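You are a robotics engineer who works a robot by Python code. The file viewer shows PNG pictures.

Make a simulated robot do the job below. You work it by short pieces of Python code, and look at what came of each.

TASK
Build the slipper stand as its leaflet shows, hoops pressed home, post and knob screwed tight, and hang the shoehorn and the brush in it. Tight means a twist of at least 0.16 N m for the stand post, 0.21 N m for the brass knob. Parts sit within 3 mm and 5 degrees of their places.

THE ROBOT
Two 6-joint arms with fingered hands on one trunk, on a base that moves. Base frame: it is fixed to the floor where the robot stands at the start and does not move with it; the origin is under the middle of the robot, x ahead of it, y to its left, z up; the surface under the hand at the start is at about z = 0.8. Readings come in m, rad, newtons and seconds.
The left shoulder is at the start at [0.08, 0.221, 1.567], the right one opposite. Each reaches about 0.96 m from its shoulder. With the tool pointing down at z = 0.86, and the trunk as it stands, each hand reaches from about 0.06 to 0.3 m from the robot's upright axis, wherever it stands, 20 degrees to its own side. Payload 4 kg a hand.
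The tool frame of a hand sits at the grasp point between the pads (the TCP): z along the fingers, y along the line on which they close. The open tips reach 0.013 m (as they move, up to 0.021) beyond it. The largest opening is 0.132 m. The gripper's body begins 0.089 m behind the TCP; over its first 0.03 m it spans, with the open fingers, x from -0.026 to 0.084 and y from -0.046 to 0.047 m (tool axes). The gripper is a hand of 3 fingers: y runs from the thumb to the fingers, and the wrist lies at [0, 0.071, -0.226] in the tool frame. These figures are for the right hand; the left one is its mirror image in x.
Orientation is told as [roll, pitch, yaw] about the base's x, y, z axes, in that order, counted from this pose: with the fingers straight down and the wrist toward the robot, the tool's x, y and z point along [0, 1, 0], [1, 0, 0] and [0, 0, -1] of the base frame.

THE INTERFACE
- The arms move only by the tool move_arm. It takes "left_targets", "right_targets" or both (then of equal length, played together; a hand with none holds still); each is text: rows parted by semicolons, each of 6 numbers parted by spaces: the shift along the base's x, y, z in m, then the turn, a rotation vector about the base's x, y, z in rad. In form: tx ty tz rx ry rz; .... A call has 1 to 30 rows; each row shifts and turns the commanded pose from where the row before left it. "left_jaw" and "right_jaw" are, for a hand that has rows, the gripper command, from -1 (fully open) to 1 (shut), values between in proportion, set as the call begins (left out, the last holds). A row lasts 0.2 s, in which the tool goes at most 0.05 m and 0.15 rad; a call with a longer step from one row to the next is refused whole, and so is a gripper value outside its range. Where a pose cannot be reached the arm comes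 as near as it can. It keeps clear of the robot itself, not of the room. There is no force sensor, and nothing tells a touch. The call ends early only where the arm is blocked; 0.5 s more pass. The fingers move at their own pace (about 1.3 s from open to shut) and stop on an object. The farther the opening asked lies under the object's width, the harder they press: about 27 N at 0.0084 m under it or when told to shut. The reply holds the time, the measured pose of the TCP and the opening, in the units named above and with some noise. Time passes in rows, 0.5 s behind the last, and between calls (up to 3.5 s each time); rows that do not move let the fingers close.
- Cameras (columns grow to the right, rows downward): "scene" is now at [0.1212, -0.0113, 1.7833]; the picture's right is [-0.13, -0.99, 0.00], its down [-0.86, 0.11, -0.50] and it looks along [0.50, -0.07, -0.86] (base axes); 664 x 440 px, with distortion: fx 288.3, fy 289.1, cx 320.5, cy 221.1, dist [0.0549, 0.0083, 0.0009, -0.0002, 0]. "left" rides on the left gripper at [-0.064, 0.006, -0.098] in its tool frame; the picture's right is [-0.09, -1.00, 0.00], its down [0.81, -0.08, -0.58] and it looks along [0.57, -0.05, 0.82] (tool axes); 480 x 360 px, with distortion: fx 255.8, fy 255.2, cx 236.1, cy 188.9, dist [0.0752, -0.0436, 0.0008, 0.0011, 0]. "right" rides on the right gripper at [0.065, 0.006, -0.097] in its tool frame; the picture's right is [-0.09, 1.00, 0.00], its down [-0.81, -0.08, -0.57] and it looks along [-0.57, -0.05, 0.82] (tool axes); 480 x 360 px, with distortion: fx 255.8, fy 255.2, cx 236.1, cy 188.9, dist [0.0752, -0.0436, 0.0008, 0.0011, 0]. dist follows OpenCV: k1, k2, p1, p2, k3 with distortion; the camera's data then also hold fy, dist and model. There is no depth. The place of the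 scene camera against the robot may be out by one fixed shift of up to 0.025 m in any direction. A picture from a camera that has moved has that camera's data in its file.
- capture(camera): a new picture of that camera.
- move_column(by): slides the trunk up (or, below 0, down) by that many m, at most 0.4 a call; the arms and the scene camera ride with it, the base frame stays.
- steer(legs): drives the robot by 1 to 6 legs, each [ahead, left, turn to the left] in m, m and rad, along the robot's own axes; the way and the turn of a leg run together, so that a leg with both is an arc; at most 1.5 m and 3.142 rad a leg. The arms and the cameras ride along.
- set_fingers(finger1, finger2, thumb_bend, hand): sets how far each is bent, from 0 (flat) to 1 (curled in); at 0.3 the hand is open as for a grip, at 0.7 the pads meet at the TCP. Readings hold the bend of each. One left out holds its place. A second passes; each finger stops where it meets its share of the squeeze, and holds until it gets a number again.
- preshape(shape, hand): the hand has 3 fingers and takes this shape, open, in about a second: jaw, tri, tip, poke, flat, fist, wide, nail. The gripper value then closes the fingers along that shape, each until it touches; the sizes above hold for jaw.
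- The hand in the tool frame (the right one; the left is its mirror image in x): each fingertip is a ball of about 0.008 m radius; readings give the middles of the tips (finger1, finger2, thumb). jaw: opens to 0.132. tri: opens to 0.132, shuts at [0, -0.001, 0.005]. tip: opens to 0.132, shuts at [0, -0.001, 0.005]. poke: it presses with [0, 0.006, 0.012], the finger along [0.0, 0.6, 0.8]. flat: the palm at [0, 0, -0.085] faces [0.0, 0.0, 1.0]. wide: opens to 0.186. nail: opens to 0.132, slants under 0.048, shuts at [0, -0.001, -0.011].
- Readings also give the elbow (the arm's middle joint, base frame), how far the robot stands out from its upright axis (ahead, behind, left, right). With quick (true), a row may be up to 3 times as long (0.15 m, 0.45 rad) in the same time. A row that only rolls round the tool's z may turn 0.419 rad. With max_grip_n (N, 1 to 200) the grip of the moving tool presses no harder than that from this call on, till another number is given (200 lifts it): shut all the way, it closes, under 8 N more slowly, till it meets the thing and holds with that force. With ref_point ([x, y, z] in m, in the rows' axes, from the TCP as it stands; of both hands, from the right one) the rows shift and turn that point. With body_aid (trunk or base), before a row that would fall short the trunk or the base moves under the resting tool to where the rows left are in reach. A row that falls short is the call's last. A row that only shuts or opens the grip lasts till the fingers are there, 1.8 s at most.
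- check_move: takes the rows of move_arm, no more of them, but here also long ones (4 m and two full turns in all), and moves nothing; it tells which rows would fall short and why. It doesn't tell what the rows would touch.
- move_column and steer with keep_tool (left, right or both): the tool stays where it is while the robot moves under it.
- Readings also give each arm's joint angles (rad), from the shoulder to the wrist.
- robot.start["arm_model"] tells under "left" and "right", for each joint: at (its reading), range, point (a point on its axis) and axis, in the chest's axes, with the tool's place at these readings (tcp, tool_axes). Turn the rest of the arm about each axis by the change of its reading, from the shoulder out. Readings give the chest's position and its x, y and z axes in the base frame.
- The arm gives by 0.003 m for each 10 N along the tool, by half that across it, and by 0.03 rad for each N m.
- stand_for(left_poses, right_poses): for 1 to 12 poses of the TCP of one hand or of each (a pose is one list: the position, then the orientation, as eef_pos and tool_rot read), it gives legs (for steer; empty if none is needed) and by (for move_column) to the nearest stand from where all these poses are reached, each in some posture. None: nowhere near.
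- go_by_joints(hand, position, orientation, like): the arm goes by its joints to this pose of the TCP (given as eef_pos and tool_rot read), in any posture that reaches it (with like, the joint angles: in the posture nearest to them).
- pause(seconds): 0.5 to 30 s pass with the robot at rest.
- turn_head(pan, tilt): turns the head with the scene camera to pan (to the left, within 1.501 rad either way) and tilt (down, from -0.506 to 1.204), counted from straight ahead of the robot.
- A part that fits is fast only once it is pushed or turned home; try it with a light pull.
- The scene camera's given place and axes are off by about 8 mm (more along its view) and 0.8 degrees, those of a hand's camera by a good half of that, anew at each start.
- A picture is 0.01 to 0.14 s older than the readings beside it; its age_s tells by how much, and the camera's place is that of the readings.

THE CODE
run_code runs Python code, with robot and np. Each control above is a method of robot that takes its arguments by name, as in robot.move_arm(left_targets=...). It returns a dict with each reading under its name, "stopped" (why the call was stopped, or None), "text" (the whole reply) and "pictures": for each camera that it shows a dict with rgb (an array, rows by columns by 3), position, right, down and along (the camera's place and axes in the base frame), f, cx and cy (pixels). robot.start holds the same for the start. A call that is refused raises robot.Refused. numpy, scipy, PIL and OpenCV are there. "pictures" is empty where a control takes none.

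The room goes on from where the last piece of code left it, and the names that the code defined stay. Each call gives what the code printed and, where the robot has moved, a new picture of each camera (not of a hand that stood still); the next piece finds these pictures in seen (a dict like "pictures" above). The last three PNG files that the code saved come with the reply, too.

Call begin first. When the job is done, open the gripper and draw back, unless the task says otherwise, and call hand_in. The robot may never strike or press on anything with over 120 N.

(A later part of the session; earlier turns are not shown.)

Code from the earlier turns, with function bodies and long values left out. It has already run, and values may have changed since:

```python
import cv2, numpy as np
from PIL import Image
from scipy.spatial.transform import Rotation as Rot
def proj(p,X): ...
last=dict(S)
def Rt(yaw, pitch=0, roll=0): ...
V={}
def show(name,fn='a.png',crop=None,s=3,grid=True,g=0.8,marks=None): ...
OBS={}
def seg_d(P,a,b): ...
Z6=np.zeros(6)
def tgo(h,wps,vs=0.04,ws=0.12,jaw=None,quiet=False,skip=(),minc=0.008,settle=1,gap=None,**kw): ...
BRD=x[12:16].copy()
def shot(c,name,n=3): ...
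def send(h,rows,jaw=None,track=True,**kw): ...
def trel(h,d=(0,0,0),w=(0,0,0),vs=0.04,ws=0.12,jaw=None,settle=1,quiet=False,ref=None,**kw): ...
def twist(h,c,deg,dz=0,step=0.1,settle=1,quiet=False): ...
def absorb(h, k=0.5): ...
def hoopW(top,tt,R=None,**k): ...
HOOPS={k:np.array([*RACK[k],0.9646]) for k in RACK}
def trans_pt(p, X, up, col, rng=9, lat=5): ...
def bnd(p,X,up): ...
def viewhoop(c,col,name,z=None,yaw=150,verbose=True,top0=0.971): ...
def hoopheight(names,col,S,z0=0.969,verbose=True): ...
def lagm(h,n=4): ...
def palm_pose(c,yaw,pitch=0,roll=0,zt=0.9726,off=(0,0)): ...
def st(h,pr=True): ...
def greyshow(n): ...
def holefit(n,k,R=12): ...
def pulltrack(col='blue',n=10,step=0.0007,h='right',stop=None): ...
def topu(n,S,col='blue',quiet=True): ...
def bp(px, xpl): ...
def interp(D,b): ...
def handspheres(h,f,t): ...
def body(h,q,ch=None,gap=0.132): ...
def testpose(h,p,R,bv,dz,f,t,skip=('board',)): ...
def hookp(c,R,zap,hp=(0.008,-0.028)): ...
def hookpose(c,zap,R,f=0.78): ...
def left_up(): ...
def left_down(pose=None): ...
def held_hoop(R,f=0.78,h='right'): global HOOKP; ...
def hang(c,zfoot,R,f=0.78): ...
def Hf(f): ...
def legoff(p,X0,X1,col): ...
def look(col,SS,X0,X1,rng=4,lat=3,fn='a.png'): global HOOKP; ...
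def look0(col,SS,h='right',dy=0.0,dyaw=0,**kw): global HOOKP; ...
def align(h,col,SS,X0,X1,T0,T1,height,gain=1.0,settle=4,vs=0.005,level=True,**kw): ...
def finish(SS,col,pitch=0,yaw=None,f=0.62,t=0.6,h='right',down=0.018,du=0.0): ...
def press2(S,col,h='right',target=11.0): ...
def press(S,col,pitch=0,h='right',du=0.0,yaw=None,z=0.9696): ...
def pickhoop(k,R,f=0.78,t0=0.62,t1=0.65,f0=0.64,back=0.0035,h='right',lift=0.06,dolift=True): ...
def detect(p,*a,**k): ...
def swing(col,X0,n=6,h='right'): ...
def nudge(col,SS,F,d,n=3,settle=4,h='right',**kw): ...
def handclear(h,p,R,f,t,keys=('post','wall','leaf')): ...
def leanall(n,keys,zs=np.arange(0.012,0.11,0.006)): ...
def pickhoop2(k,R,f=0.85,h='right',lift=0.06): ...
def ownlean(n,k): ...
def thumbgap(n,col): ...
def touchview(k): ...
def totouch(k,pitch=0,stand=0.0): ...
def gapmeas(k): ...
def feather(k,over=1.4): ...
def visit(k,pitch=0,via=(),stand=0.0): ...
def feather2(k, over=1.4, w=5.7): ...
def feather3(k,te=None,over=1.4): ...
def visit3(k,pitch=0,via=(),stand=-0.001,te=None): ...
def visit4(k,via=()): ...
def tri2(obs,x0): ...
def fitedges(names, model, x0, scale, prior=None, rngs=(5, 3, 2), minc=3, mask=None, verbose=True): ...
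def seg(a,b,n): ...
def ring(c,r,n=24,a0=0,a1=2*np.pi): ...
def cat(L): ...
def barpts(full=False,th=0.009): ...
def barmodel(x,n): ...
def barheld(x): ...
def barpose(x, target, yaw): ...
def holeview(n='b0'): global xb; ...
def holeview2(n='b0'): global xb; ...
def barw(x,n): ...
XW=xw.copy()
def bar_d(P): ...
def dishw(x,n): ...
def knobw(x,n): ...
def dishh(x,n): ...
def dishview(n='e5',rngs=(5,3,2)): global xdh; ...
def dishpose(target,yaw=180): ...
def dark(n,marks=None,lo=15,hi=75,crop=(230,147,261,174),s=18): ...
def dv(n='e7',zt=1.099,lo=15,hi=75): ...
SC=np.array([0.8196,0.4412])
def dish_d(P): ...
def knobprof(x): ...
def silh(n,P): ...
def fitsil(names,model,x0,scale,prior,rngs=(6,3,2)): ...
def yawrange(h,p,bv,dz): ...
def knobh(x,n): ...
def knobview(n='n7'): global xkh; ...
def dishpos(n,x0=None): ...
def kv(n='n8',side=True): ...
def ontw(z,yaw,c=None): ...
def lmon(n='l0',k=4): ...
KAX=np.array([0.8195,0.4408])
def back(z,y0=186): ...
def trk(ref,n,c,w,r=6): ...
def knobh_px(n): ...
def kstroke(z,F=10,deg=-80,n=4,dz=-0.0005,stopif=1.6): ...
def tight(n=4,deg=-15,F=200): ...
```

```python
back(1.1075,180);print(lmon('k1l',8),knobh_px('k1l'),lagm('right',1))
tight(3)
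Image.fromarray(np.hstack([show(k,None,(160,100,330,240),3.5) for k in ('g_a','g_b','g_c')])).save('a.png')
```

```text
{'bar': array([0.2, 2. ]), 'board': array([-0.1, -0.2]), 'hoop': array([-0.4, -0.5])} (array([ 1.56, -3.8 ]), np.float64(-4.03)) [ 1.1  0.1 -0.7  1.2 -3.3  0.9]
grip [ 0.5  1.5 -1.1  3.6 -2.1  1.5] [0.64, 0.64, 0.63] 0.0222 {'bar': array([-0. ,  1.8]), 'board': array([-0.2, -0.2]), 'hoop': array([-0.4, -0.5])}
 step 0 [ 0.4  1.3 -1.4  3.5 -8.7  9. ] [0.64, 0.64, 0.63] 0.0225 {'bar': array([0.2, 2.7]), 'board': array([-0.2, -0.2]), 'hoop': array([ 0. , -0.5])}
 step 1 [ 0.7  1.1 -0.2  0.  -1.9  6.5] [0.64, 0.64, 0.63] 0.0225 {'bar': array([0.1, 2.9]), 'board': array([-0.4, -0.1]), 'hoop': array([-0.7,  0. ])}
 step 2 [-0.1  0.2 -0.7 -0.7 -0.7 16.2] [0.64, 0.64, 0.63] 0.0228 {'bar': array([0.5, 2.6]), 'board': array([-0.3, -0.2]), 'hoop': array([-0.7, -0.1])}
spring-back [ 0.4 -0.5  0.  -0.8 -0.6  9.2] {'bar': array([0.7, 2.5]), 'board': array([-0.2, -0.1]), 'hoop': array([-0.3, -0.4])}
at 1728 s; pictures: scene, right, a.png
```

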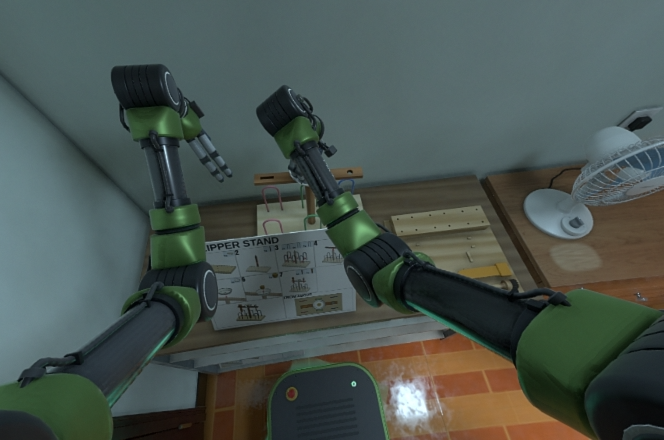

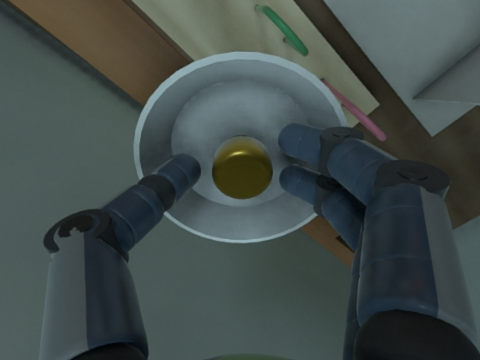

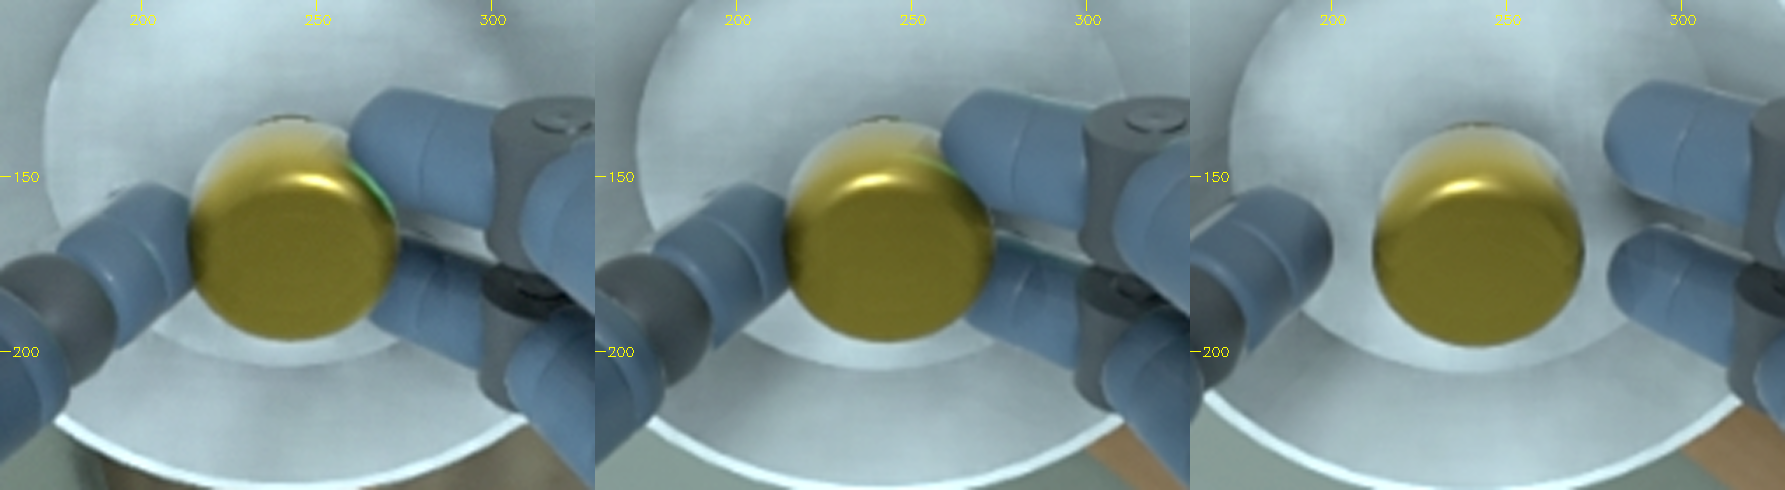

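```python
def camrot(n0,n1):
    # yaw of the hand between two pictures from tracked static features with known depth
    pts=[];F=[]
    cand=[np.r_[hoopW(HOOPS[k],np.array([s]),L=0.1)[0]] for k in HOOPS for s in(-1.0,1.0)]
    a=cv2.cvtColor(np.asarray(V[n0]['rgb']).astype(np.uint8),cv2.COLOR_RGB2GRAY);b=cv2.cvtColor(np.asarray(V[n1]['rgb']).astype(np.uint8),cv2.COLOR_RGB2GRAY)
    m=np.zeros_like(a);m[5:110,5:475]=255;cv2.ellipse(m,(243,145),(115,102),0,0,360,0,-1)
    c=cv2.goodFeaturesToTrack(a,40,0.03,8,mask=m);d,st_,er=cv2.calcOpticalFlowPyrLK(a,b,c,None,winSize=(15,15),maxLevel=2)
    return np.c_[c[:,0],(d-c)[:,0]].round(2)
for g in (True,False,True):
    back(1.1075,150)
    if g: send('right',[Z6],jaw=1,max_grip_n=200);send('right',[Z6])
    twist('right',KAX,-15,-0.0001,step=0.06,settle=3,quiet=True);shot('right','g_b',4);l2=lagm('right',1);b=last['right_bend'];m=lmon(k=3)
    send('right',[Z6],jaw=0.4);send('right',[Z6]*2);l3=lagm('right',1);shot('right','g_c',4)
    print('grip' if g else 'control','lag',l2,'spring-back',(l2-l3).round(1),b,m,lmon(k=3))
    if abs(m['board']).max()>1.2: break
Image.fromarray(np.hstack([show(k,None,s=2) for k in ('g_b','g_c')])).save('a.png')
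```

```text
grip lag [-0.7 -0.5 -0.8 -2.3 -0.  15.9] spring-back [ 0.8 -0.8  0.   1.7 -0.3  9.9] [0.65, 0.63, 0.63] {'bar': array([ -6.9, -10.6]), 'board': array([-0.2, -0.3]), 'hoop': array([-0. , -0.6])} {'bar': array([-6.9, -9.9]), 'board': array([ 0. , -0.2]), 'hoop': array([-0.1, -0.3])}
control lag [-0.3 -0.2 -0.6  3.  -2.   0.9] spring-back [-0.1  0.   0.  -0.1 -0.1 -1.3] [0.58, 0.58, 0.57] {'bar': array([-6.9, -9.9]), 'board': array([ 0.1, -0.2]), 'hoop': array([-0.1, -0.4])} {'bar': array([-7. , -9.9]), 'board': array([ 0. , -0.2]), 'hoop': array([-0.1, -0.4])}
grip lag [-0.9 -1.4 -0.  -3.  -0.6 10.8] spring-back [-0.6 -1.9  0.4 -0.8  2.3  8. ] [0.65, 0.63, 0.63] {'bar': array([-6.9, -9.7]), 'board': array([ 0.3, -0.6]), 'hoop': array([ 0.2, -0.7])} {'bar': array([ -7., -10.]), 'board': array([ 0. , -0.2]), 'hoop': array([-0.1, -0.4])}
at 1746 s; pictures: scene, a.png
```

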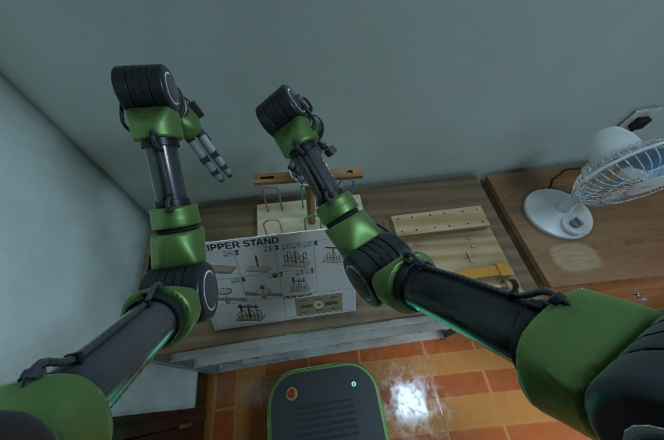

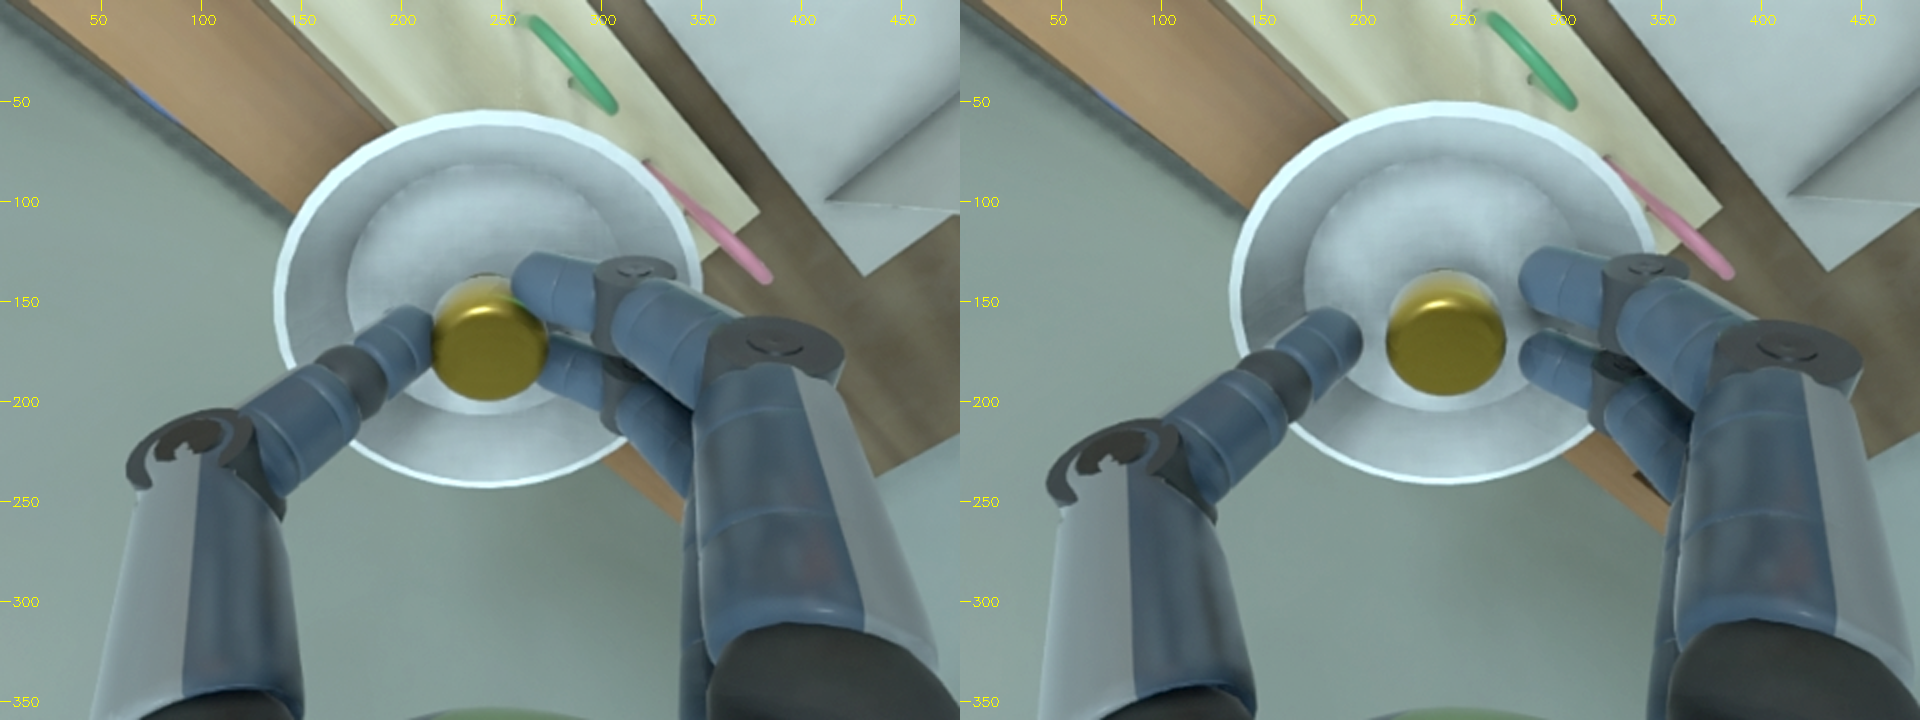

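```python
back(1.1075,179);shot('left','l0',8);shot('right','k2',6)
Image.fromarray(np.hstack([show(k,None,(110,100,230,290),5) for k in ('lref','l0')])).save('a.png');show('k2','b.png',s=2)
```

```text
at 1750 s; pictures: scene, right, a.png, b.png
```

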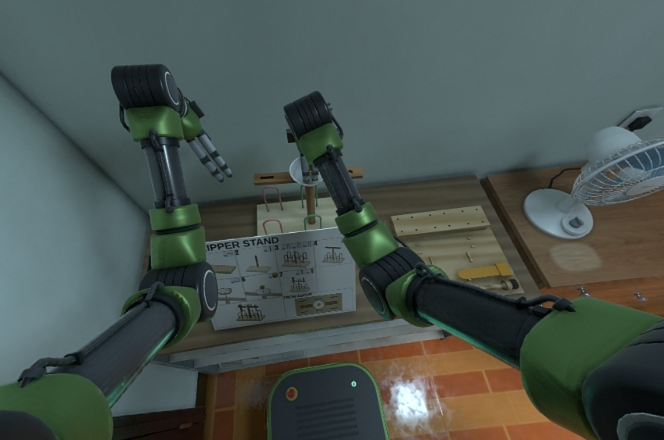

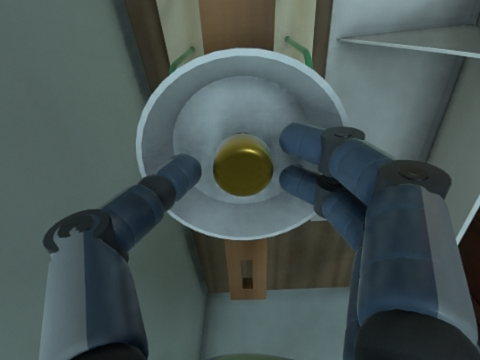

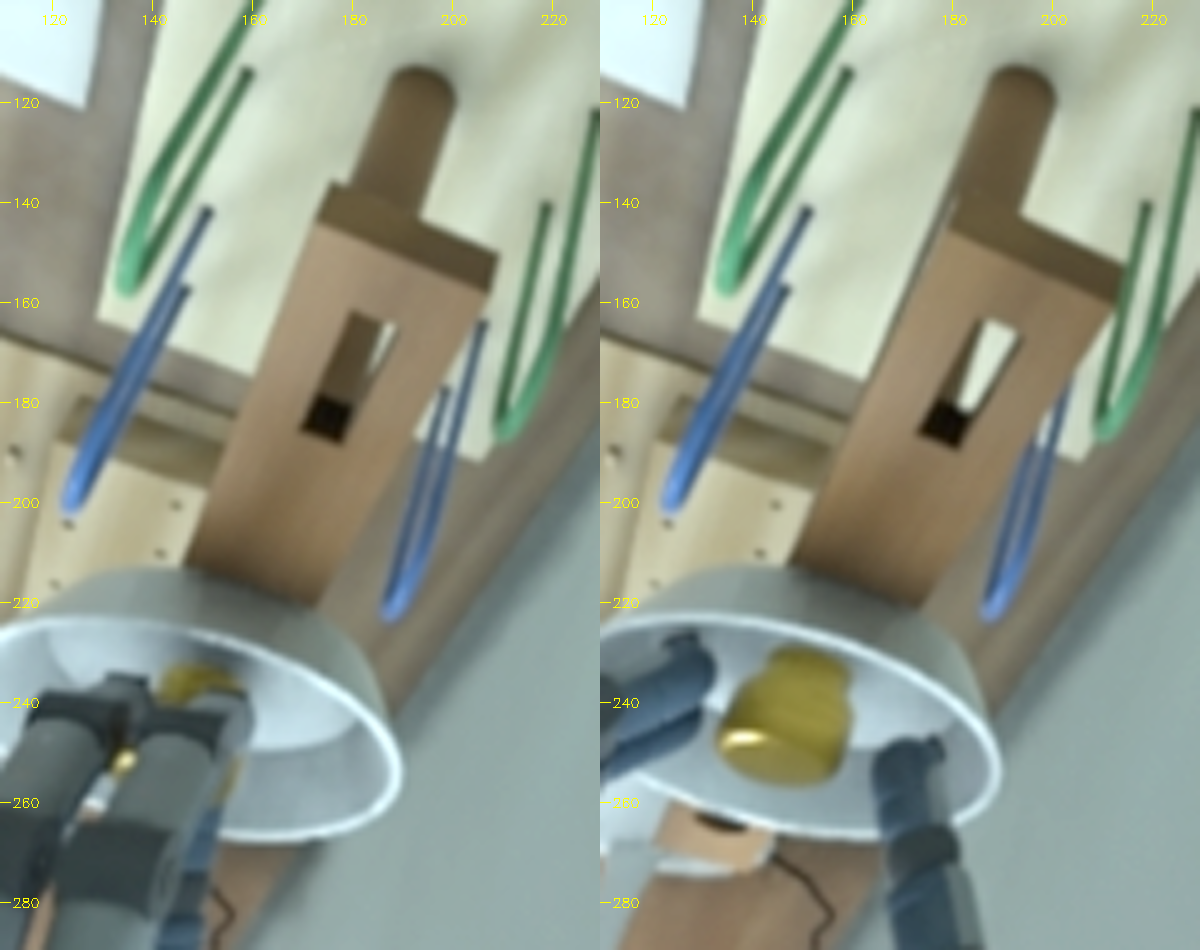

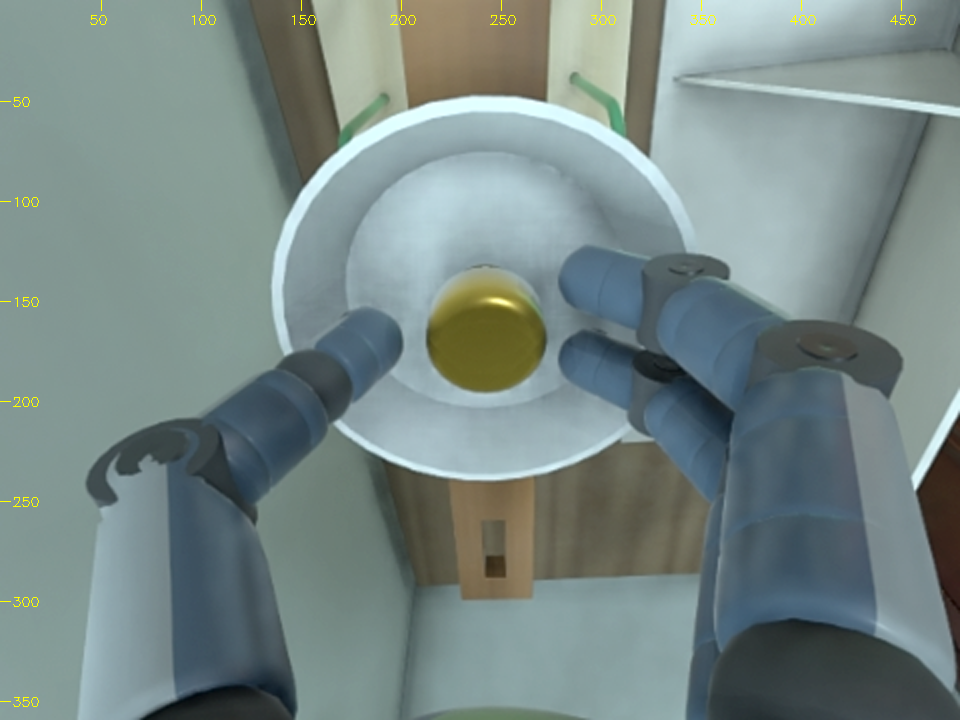

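```python
OBS['knob']=lambda P:seg_d(P,np.r_[SC,1.095],np.r_[SC,1.100])-0.016
trel('right',(0,0,0.05),vs=0.02,settle=1,quiet=True)
send('right',[Z6],jaw=-1)
def barsurvey(vs=(0.385,0.46,0.53)):
    ks=[]
    for i,v_ in enumerate(vs):
        tgo('right',[(np.array([0.82,v_,1.16]),Rt(179))],settle=3,quiet=True);shot('right','d%d'%i,5);ks.append('d%d'%i)
    return ks
def occl(n,q):
    c=proj(V[n],ring(np.r_[SC,1.105],0.056,24)[0]);return cv2.pointPolygonTest(c.astype(np.float32),(float(q[0]),float(q[1])),True)<-4
def barfit(ks,y0=-0.06):
    f=lambda x,n:barw(np.r_[x[:3],x[3],0,x[4],XW[6:]],n)
    x,O=fitedges(ks,f,np.r_[XW[:3],0,y0],[1e-3]*3+[1e-2]*2,prior=[0.003]*3+[0.02,0.05],mask=occl);return x,f
def boardm(x,n):
    Rb=Rot.from_euler('z',x[2]).as_matrix();a,b=x[3],x[4];P,T=cat([seg([a,-b,0],[a,b,0],30),seg([-a,-b,0],[-a,b,0],30),seg([-a,b,0],[a,b,0],12),seg([-a,-b,0],[a,-b,0],12)]);return np.r_[x[:2],BRD[2]]+P@Rb.T,T@Rb.T
ks=barsurvey();x,f=barfit(ks);print('bar',x)
xB,O=fitedges(ks,boardm,[BRD[0],BRD[1],BRD[3],0.093,0.185],[1e-3,1e-3,1e-2,1e-3,1e-3],rngs=(7,4,2),mask=occl,minc=8);print('board',xB)
Image.fromarray(np.hstack([show(k,None,(120,0,370,320),2.5,marks=np.vstack([proj(V[k],f(x,k)[0]),proj(V[k],boardm(xB,k)[0])])) for k in ks])).save('a.png')
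```

```text
n {'d0': 73, 'd1': 43, 'd2': 43} res 0.26 sd [0.04 0.08 0.37 2.51 0.35]
bar [ 0.8201  0.4416  1.081   0.0109 -0.0587]
n {'d0': 31, 'd1': 0, 'd2': 35} res 0.14 sd [ 16.14 946.78   1.51   0.08 946.93]
board [ 0.8214  0.5153 -0.0172  0.0953  0.1158]
at 1756 s; pictures: scene, right, a.png
```

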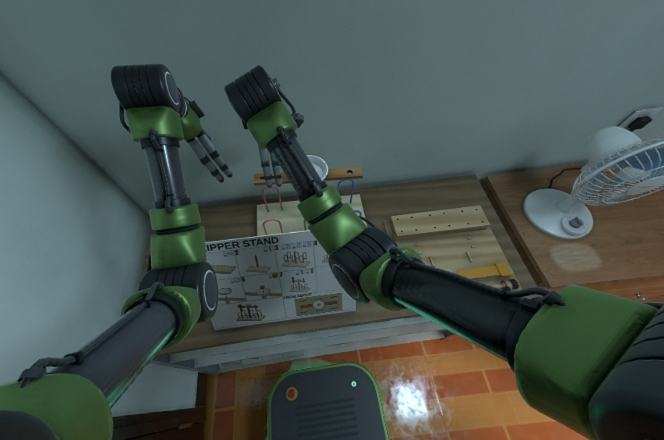

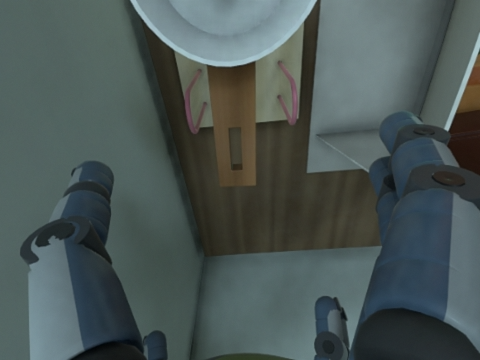

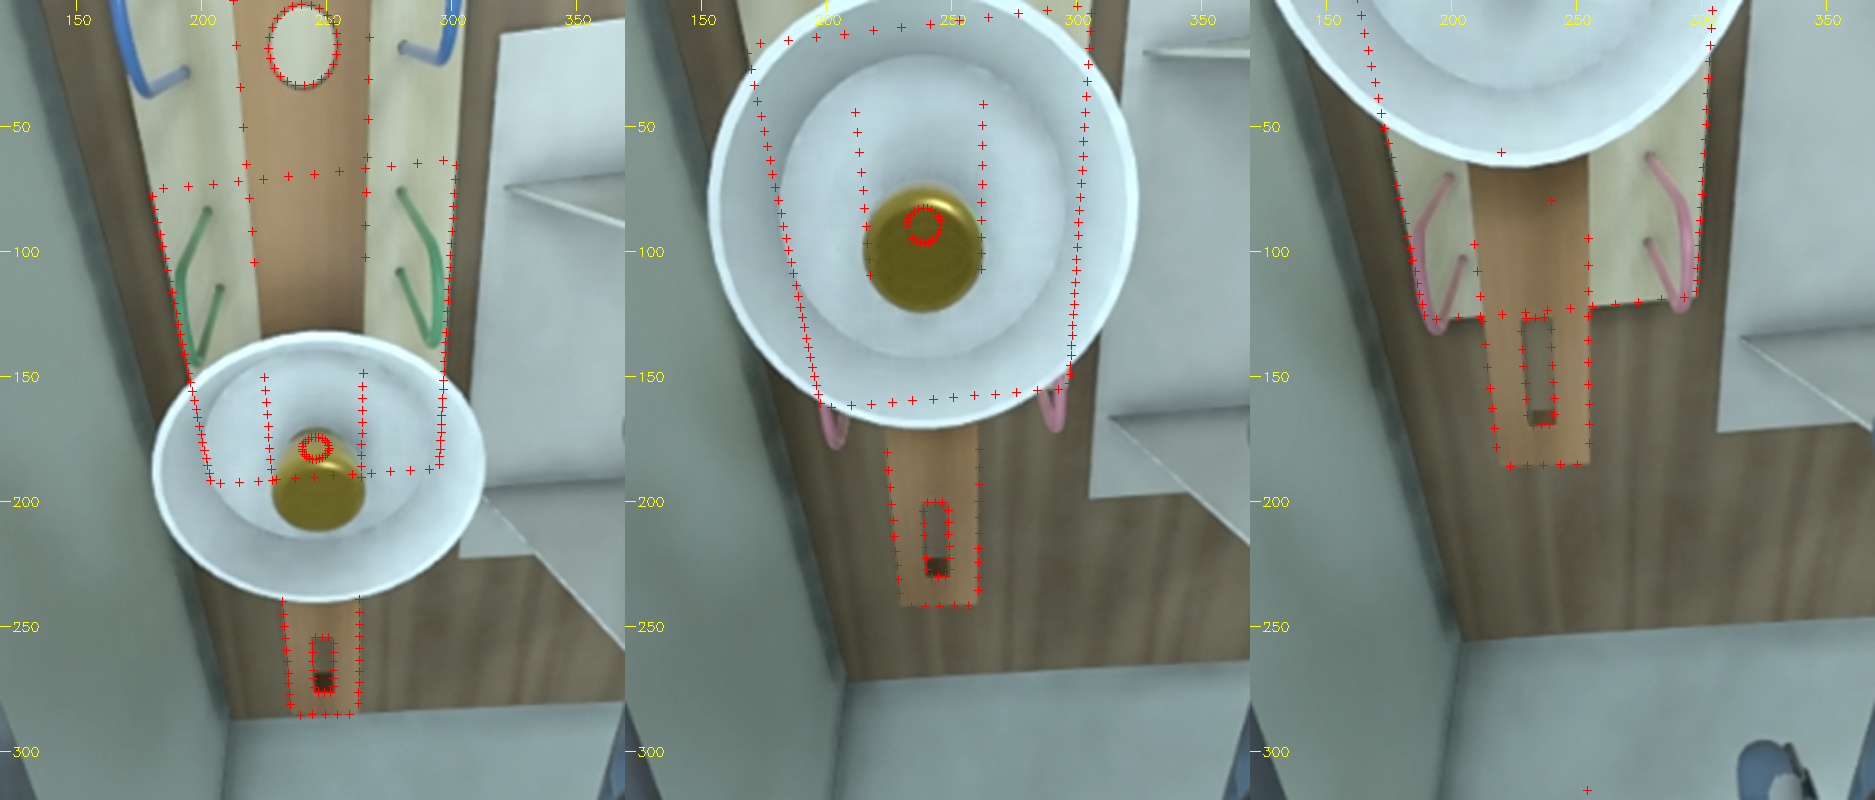

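```python
XW[:3]=x[:3];XW[5]=x[4]
tgo('left',[(np.array([0.82,0.78,1.22]),Rt(-148,0,-6))],settle=1)
tgo('right',[(np.array([0.822,0.575,1.14]),Rt(179))],settle=1,jaw=0.0)
tgo('right',[(np.array([0.822,0.575,1.0805]),Rt(179))],vs=0.02,settle=3,minc=0.003)
def relyaw(n='d5'):
    global xe,xB
    shot('right',n,5);BPs=cat([seg([s_*0.01625,0.07,0],[s_*0.01625,0.148,0],24) for s_ in(1,-1)]+[seg([-0.014,0.1508,0],[0.014,0.1508,0],6)])
    f=lambda x,n:(np.r_[x[0],x[1],1.081]+BPs[0]@Rot.from_euler('z',x[2]).as_matrix().T-Rot.from_euler('z',x[2]).apply([0,0.13,0]),BPs[1]@Rot.from_euler('z',x[2]).as_matrix().T)
    xe,O=fitedges([n],f,xe,[1e-3,1e-3,1e-2],verbose=False,rngs=(5,3,2))
    g=lambda x,n:boardm(np.r_[x,0.0953,0.19],n)
    xB,O=fitedges([n],g,xB[:3],[1e-3,1e-3,1e-2],rngs=(5,3,2),minc=8,verbose=False,prior=[0.01,0.01,0.02])
    print('bar end',xe,'board',xB,'rel yaw deg',np.degrees(xe[2]-xB[2]).round(2),'end offset mm',(1000*(xe[0]-(xB[0]-xB[2]*0.13))).round(1),'lag',lagm('right',1)[:3])
    return show(n,None,(100,0,400,300),3,marks=np.vstack([proj(V[n],f(xe,n)[0]),proj(V[n],g(xB,n)[0])]))
xe=np.array([0.8201+0.0587*0.13,0.4416+0.13,-0.0587]);xB=np.array([0.8202,0.441,-0.018])
Image.fromarray(relyaw()).save('a.png')
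```

```text
left t 1757.1 uvz [0.8202 0.7816 1.2204] rpy [   5.3   -3.2 -147.9] gap 0.1308 lag [ 0.2  1.6  0.4 -2.4 -2.   5. ]
right t 1758.2 uvz [0.822  0.5746 1.1395] rpy [  0.1   0.3 179.2] gap 0.0701 lag [-0.1 -0.4 -0.5 -2.1 -5.   4.1]
near {'bar': (np.float64(0.013), 'ttip', 2)}
right t 1759.6 uvz [0.8218 0.5751 1.0807] rpy [  0.1   0.3 179.4] gap 0.0649 lag [-0.2  0.1  0.2 -2.1 -5.   6.1]
bar end [ 0.8266  0.5728 -0.0593] board [ 0.8188  0.4414 -0.0155] rel yaw deg -2.5 end offset mm 5.8 lag [-0.6  0.2  0.1]
at 1760 s; pictures: scene, right, left, a.png
```

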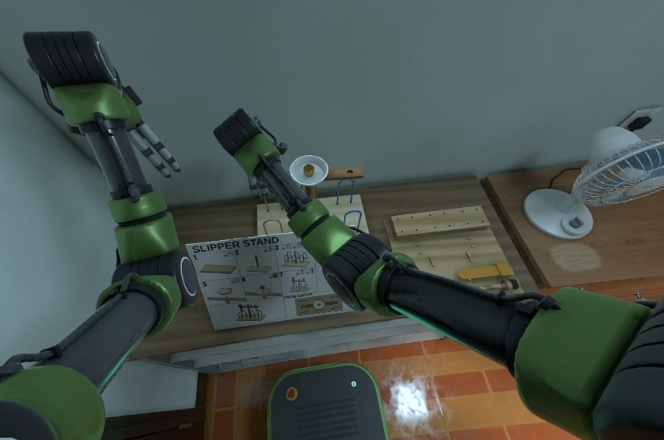

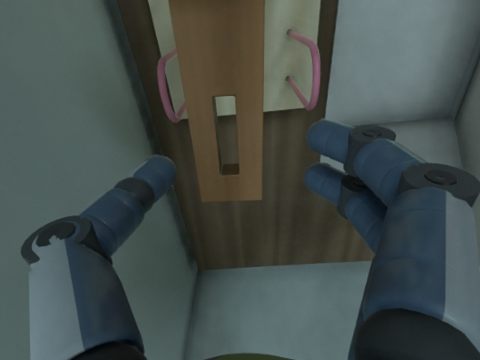

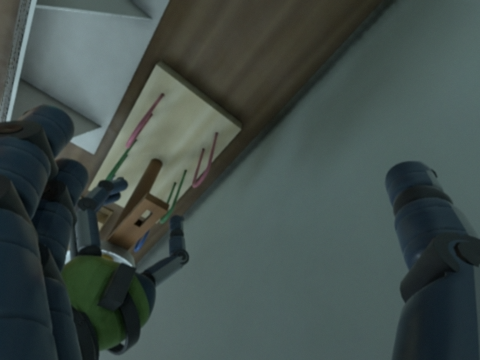

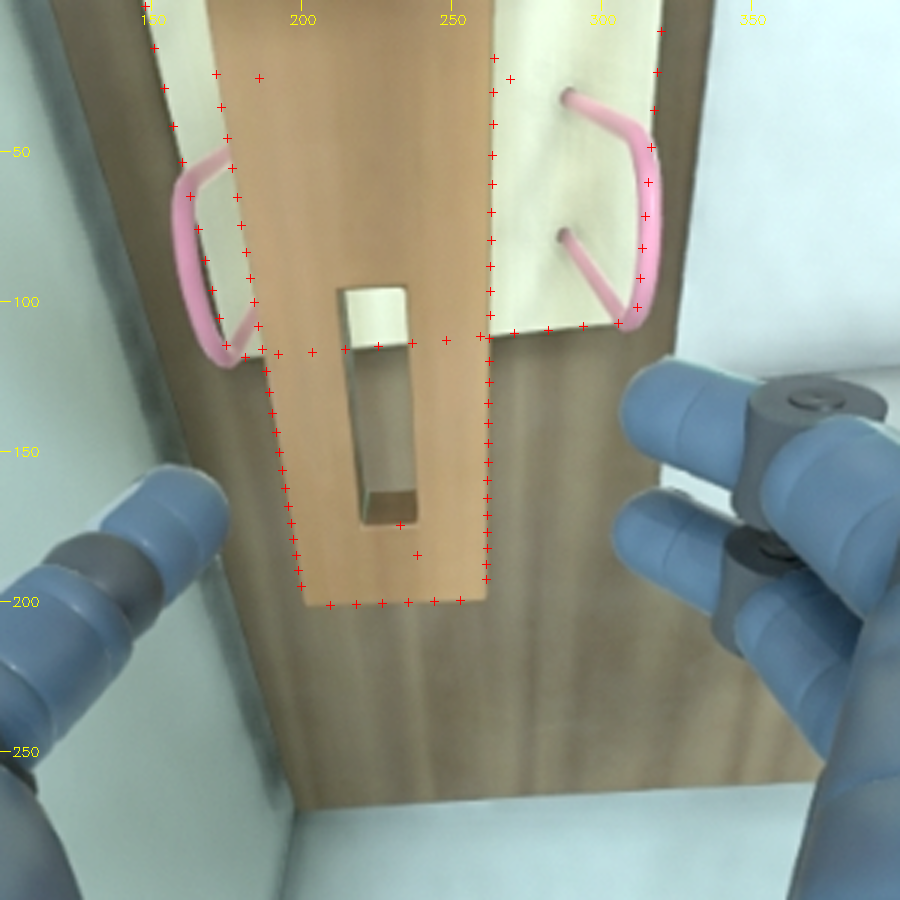

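```python
trel('right',(-0.005,0,0),vs=0.005,settle=2,quiet=True);xe[0]+=0;im=relyaw()
trel('right',(-0.005,0,0),vs=0.005,settle=2,quiet=True);im=relyaw();b0=xB.copy()
for i in range(6):
    trel('right',(-0.0015,0,0),settle=2,quiet=True);im=relyaw()
    off=xe[0]-(xB[0]-xB[2]*0.13)
    if off<0.0014 or abs(xB[2]-b0[2])>0.008 or abs(xB[0]-b0[0])>0.002: break
Image.fromarray(im).save('a.png')
```

```text
bar end [ 0.8267  0.5725 -0.0607] board [ 0.8189  0.441  -0.0129] rel yaw deg -2.74 end offset mm 6.1 lag [-0.8  0.1  0.1]
bar end [ 0.8275  0.5718 -0.0603] board [ 0.8209  0.4409 -0.0079] rel yaw deg -3.0 end offset mm 5.6 lag [-0.3 -0.1 -0.2]
bar end [ 0.8279  0.5721 -0.0616] board [ 0.821   0.4409 -0.0117] rel yaw deg -2.86 end offset mm 5.4 lag [ 0.6 -0.1 -0.4]
bar end [ 0.8279  0.573  -0.0602] board [ 0.8206  0.4412 -0.0154] rel yaw deg -2.56 end offset mm 5.3 lag [ 0.4  0.5 -0. ]
bar end [ 0.8274  0.572  -0.0616] board [ 0.8206  0.4406 -0.0146] rel yaw deg -2.69 end offset mm 4.9 lag [ 0.9  0.2 -0.6]
bar end [ 0.8271  0.5734 -0.0577] board [ 0.8195  0.4416 -0.0178] rel yaw deg -2.28 end offset mm 5.2 lag [0.5 0.8 0.4]
at 1764 s; pictures: scene, right, a.png
```

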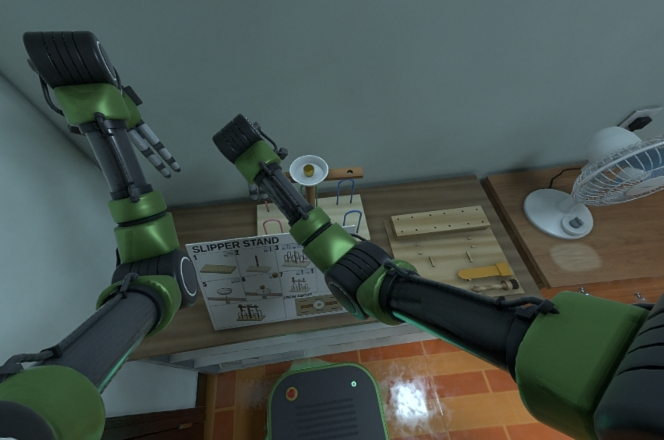

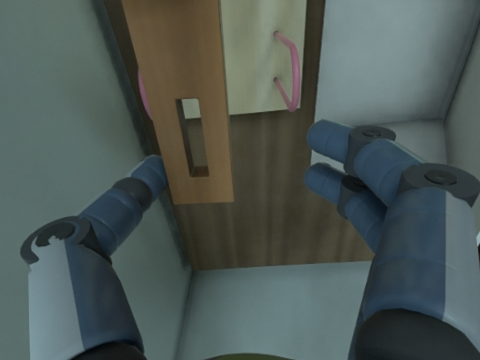

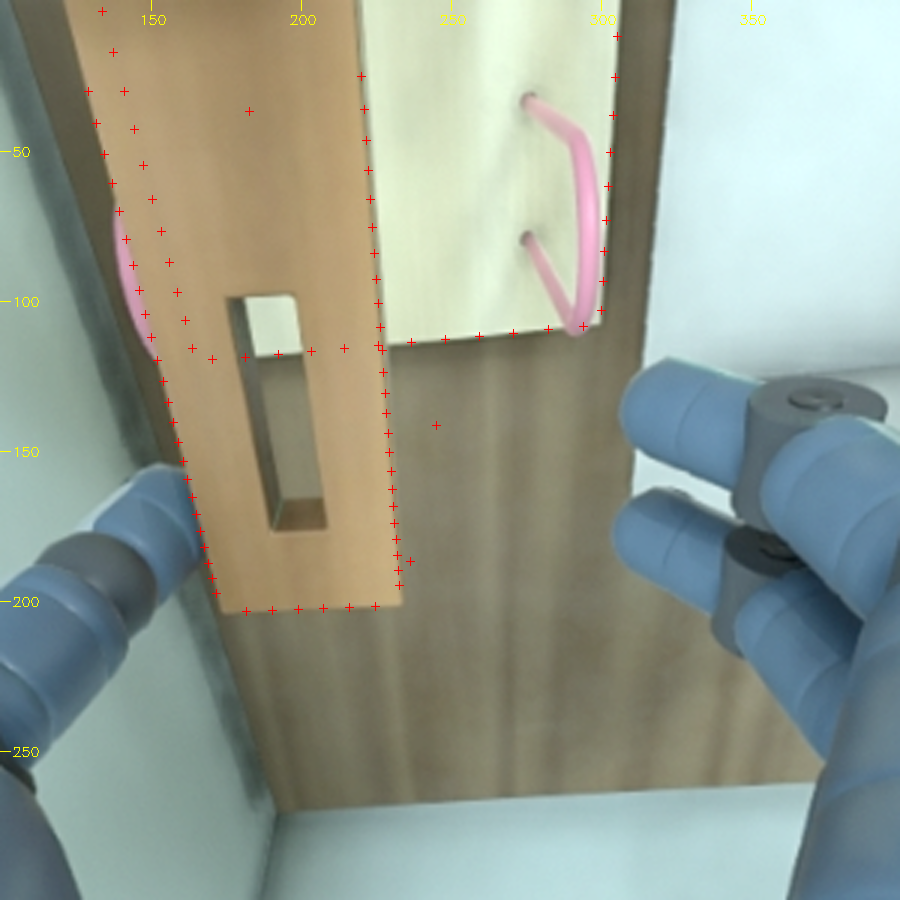

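```python
shot('left','lr2',10)
c=proj(V['lr2'],np.array([[0.8278,0.5915,1.081],[0.8202+0.0953+0.003,0.631,0.8316],[0.8202-0.0953+0.003,0.633,0.8316]]));print(c)
show('lr2','b.png',(110,50,260,250),5,marks=c)
for i in range(2):
    trel('right',(-0.0015,0,0),settle=2,quiet=True);im=relyaw();shot('left','l0',6)
    print('   left cam: bar',trk('lr2','l0',(160,205),(7,6),8),'corner',trk('lr2','l0',(238,127),(6,6)),trk('lr2','l0',(159,66),(6,6)))
Image.fromarray(im).save('a.png')
```

```text
[[154.974  202.9402]
 [241.228  128.6135]
 [155.224   63.523 ]]
bar end [ 0.8248  0.5725 -0.0436] board [ 0.82    0.4409 -0.017 ] rel yaw deg -1.52 end offset mm 2.6 lag [ 0.7  0.4 -0.6]
   left cam: bar [-0.45 -0.26] corner [-0.03  0.03] [0.01 0.1 ]
bar end [ 0.8228  0.5727 -0.028 ] board [ 0.8195  0.4408 -0.0171] rel yaw deg -0.63 end offset mm 1.1 lag [ 0.3  0.5 -0.2]
   left cam: bar [-0.8  -0.43] corner [0.02 0.01] [0.07 0.12]
at 1766 s; pictures: scene, b.png, a.png
```

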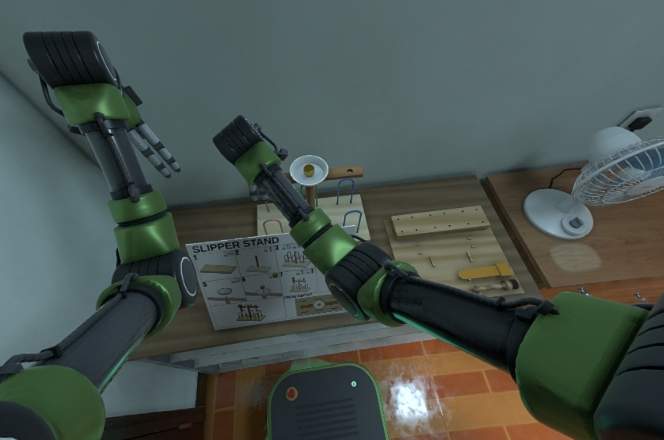

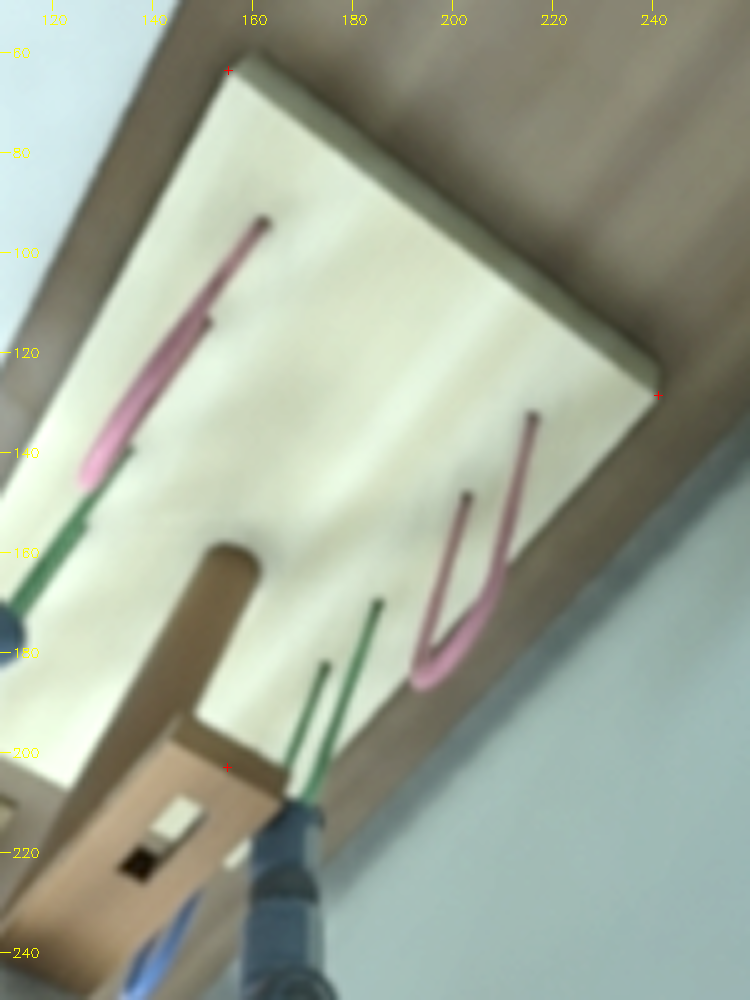

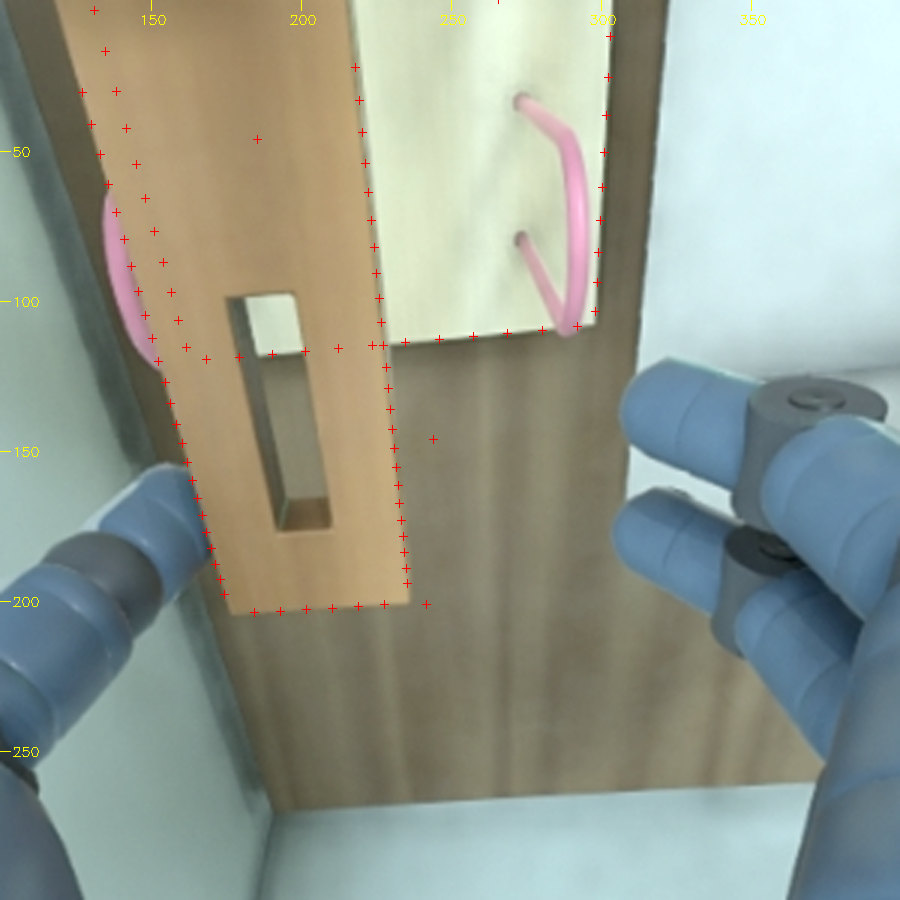

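```python
trel('right',(0.015,0,0),vs=0.008,settle=2,quiet=True);im=relyaw()
XW[5]=xe[2]
tgo('right',[(np.array([0.82,0.575,1.16]),Rt(179)),ontw(1.16,160)],settle=1,jaw=0.4)
tgo('left',[(np.array([0.84,0.67,1.17]),Rt(-160,0,-14))],settle=2)
print(absorb('right',0.7))
tgo('right',[ontw(1.13,150),ontw(1.1075,150)],vs=0.015,skip=('post','dish','knob'),settle=3,minc=0.004)
shot('left','lref',10);LREF=np.asarray(V['lref']['rgb']).astype(np.float32);shot('right','k2',4)
def lmon(n='l0',k=4):
    shot('left',n,k);return dict(bar=trk('lref',n,(175,184),(6,5),10),board=trk('lref',n,(290,46),(9,9)))
show('lref','a.png',(110,30,310,290),4);show('k2','b.png',s=2)
```

```text
bar end [ 0.8234  0.5733 -0.0289] board [ 0.8198  0.4414 -0.0144] rel yaw deg -0.83 end offset mm 1.7 lag [-0.2  1.2  0.2]
near {'bar': (np.float64(0.032), 'ttip', 0)}
right t 1768.5 uvz [0.8205 0.4404 1.1609] rpy [ -0.2   0.4 160.4] gap 0.039 lag [ 0.   0.4  0.9  1.4 -7.9  6.8]
left t 1770.2 uvz [0.8399 0.6694 1.1702] rpy [  13.2   -4.8 -160.6] gap 0.1308 lag [-0.1 -0.6  0.2 -0.3  1.2 -0.6]
[ 0.2172  0.5587  0.3398 -1.5849 -6.0559  7.2887]
near {'bar': (np.float64(0.013), 'ftip', 4)}
right t 1771.9 uvz [0.8194 0.4408 1.1082] rpy [  0.2   0.2 150. ] gap 0.0392 lag [-0.9  1.   0.7 -5.  -0.6 -0.7]
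at 1772 s; pictures: scene, right, left, a.png, b.png
```

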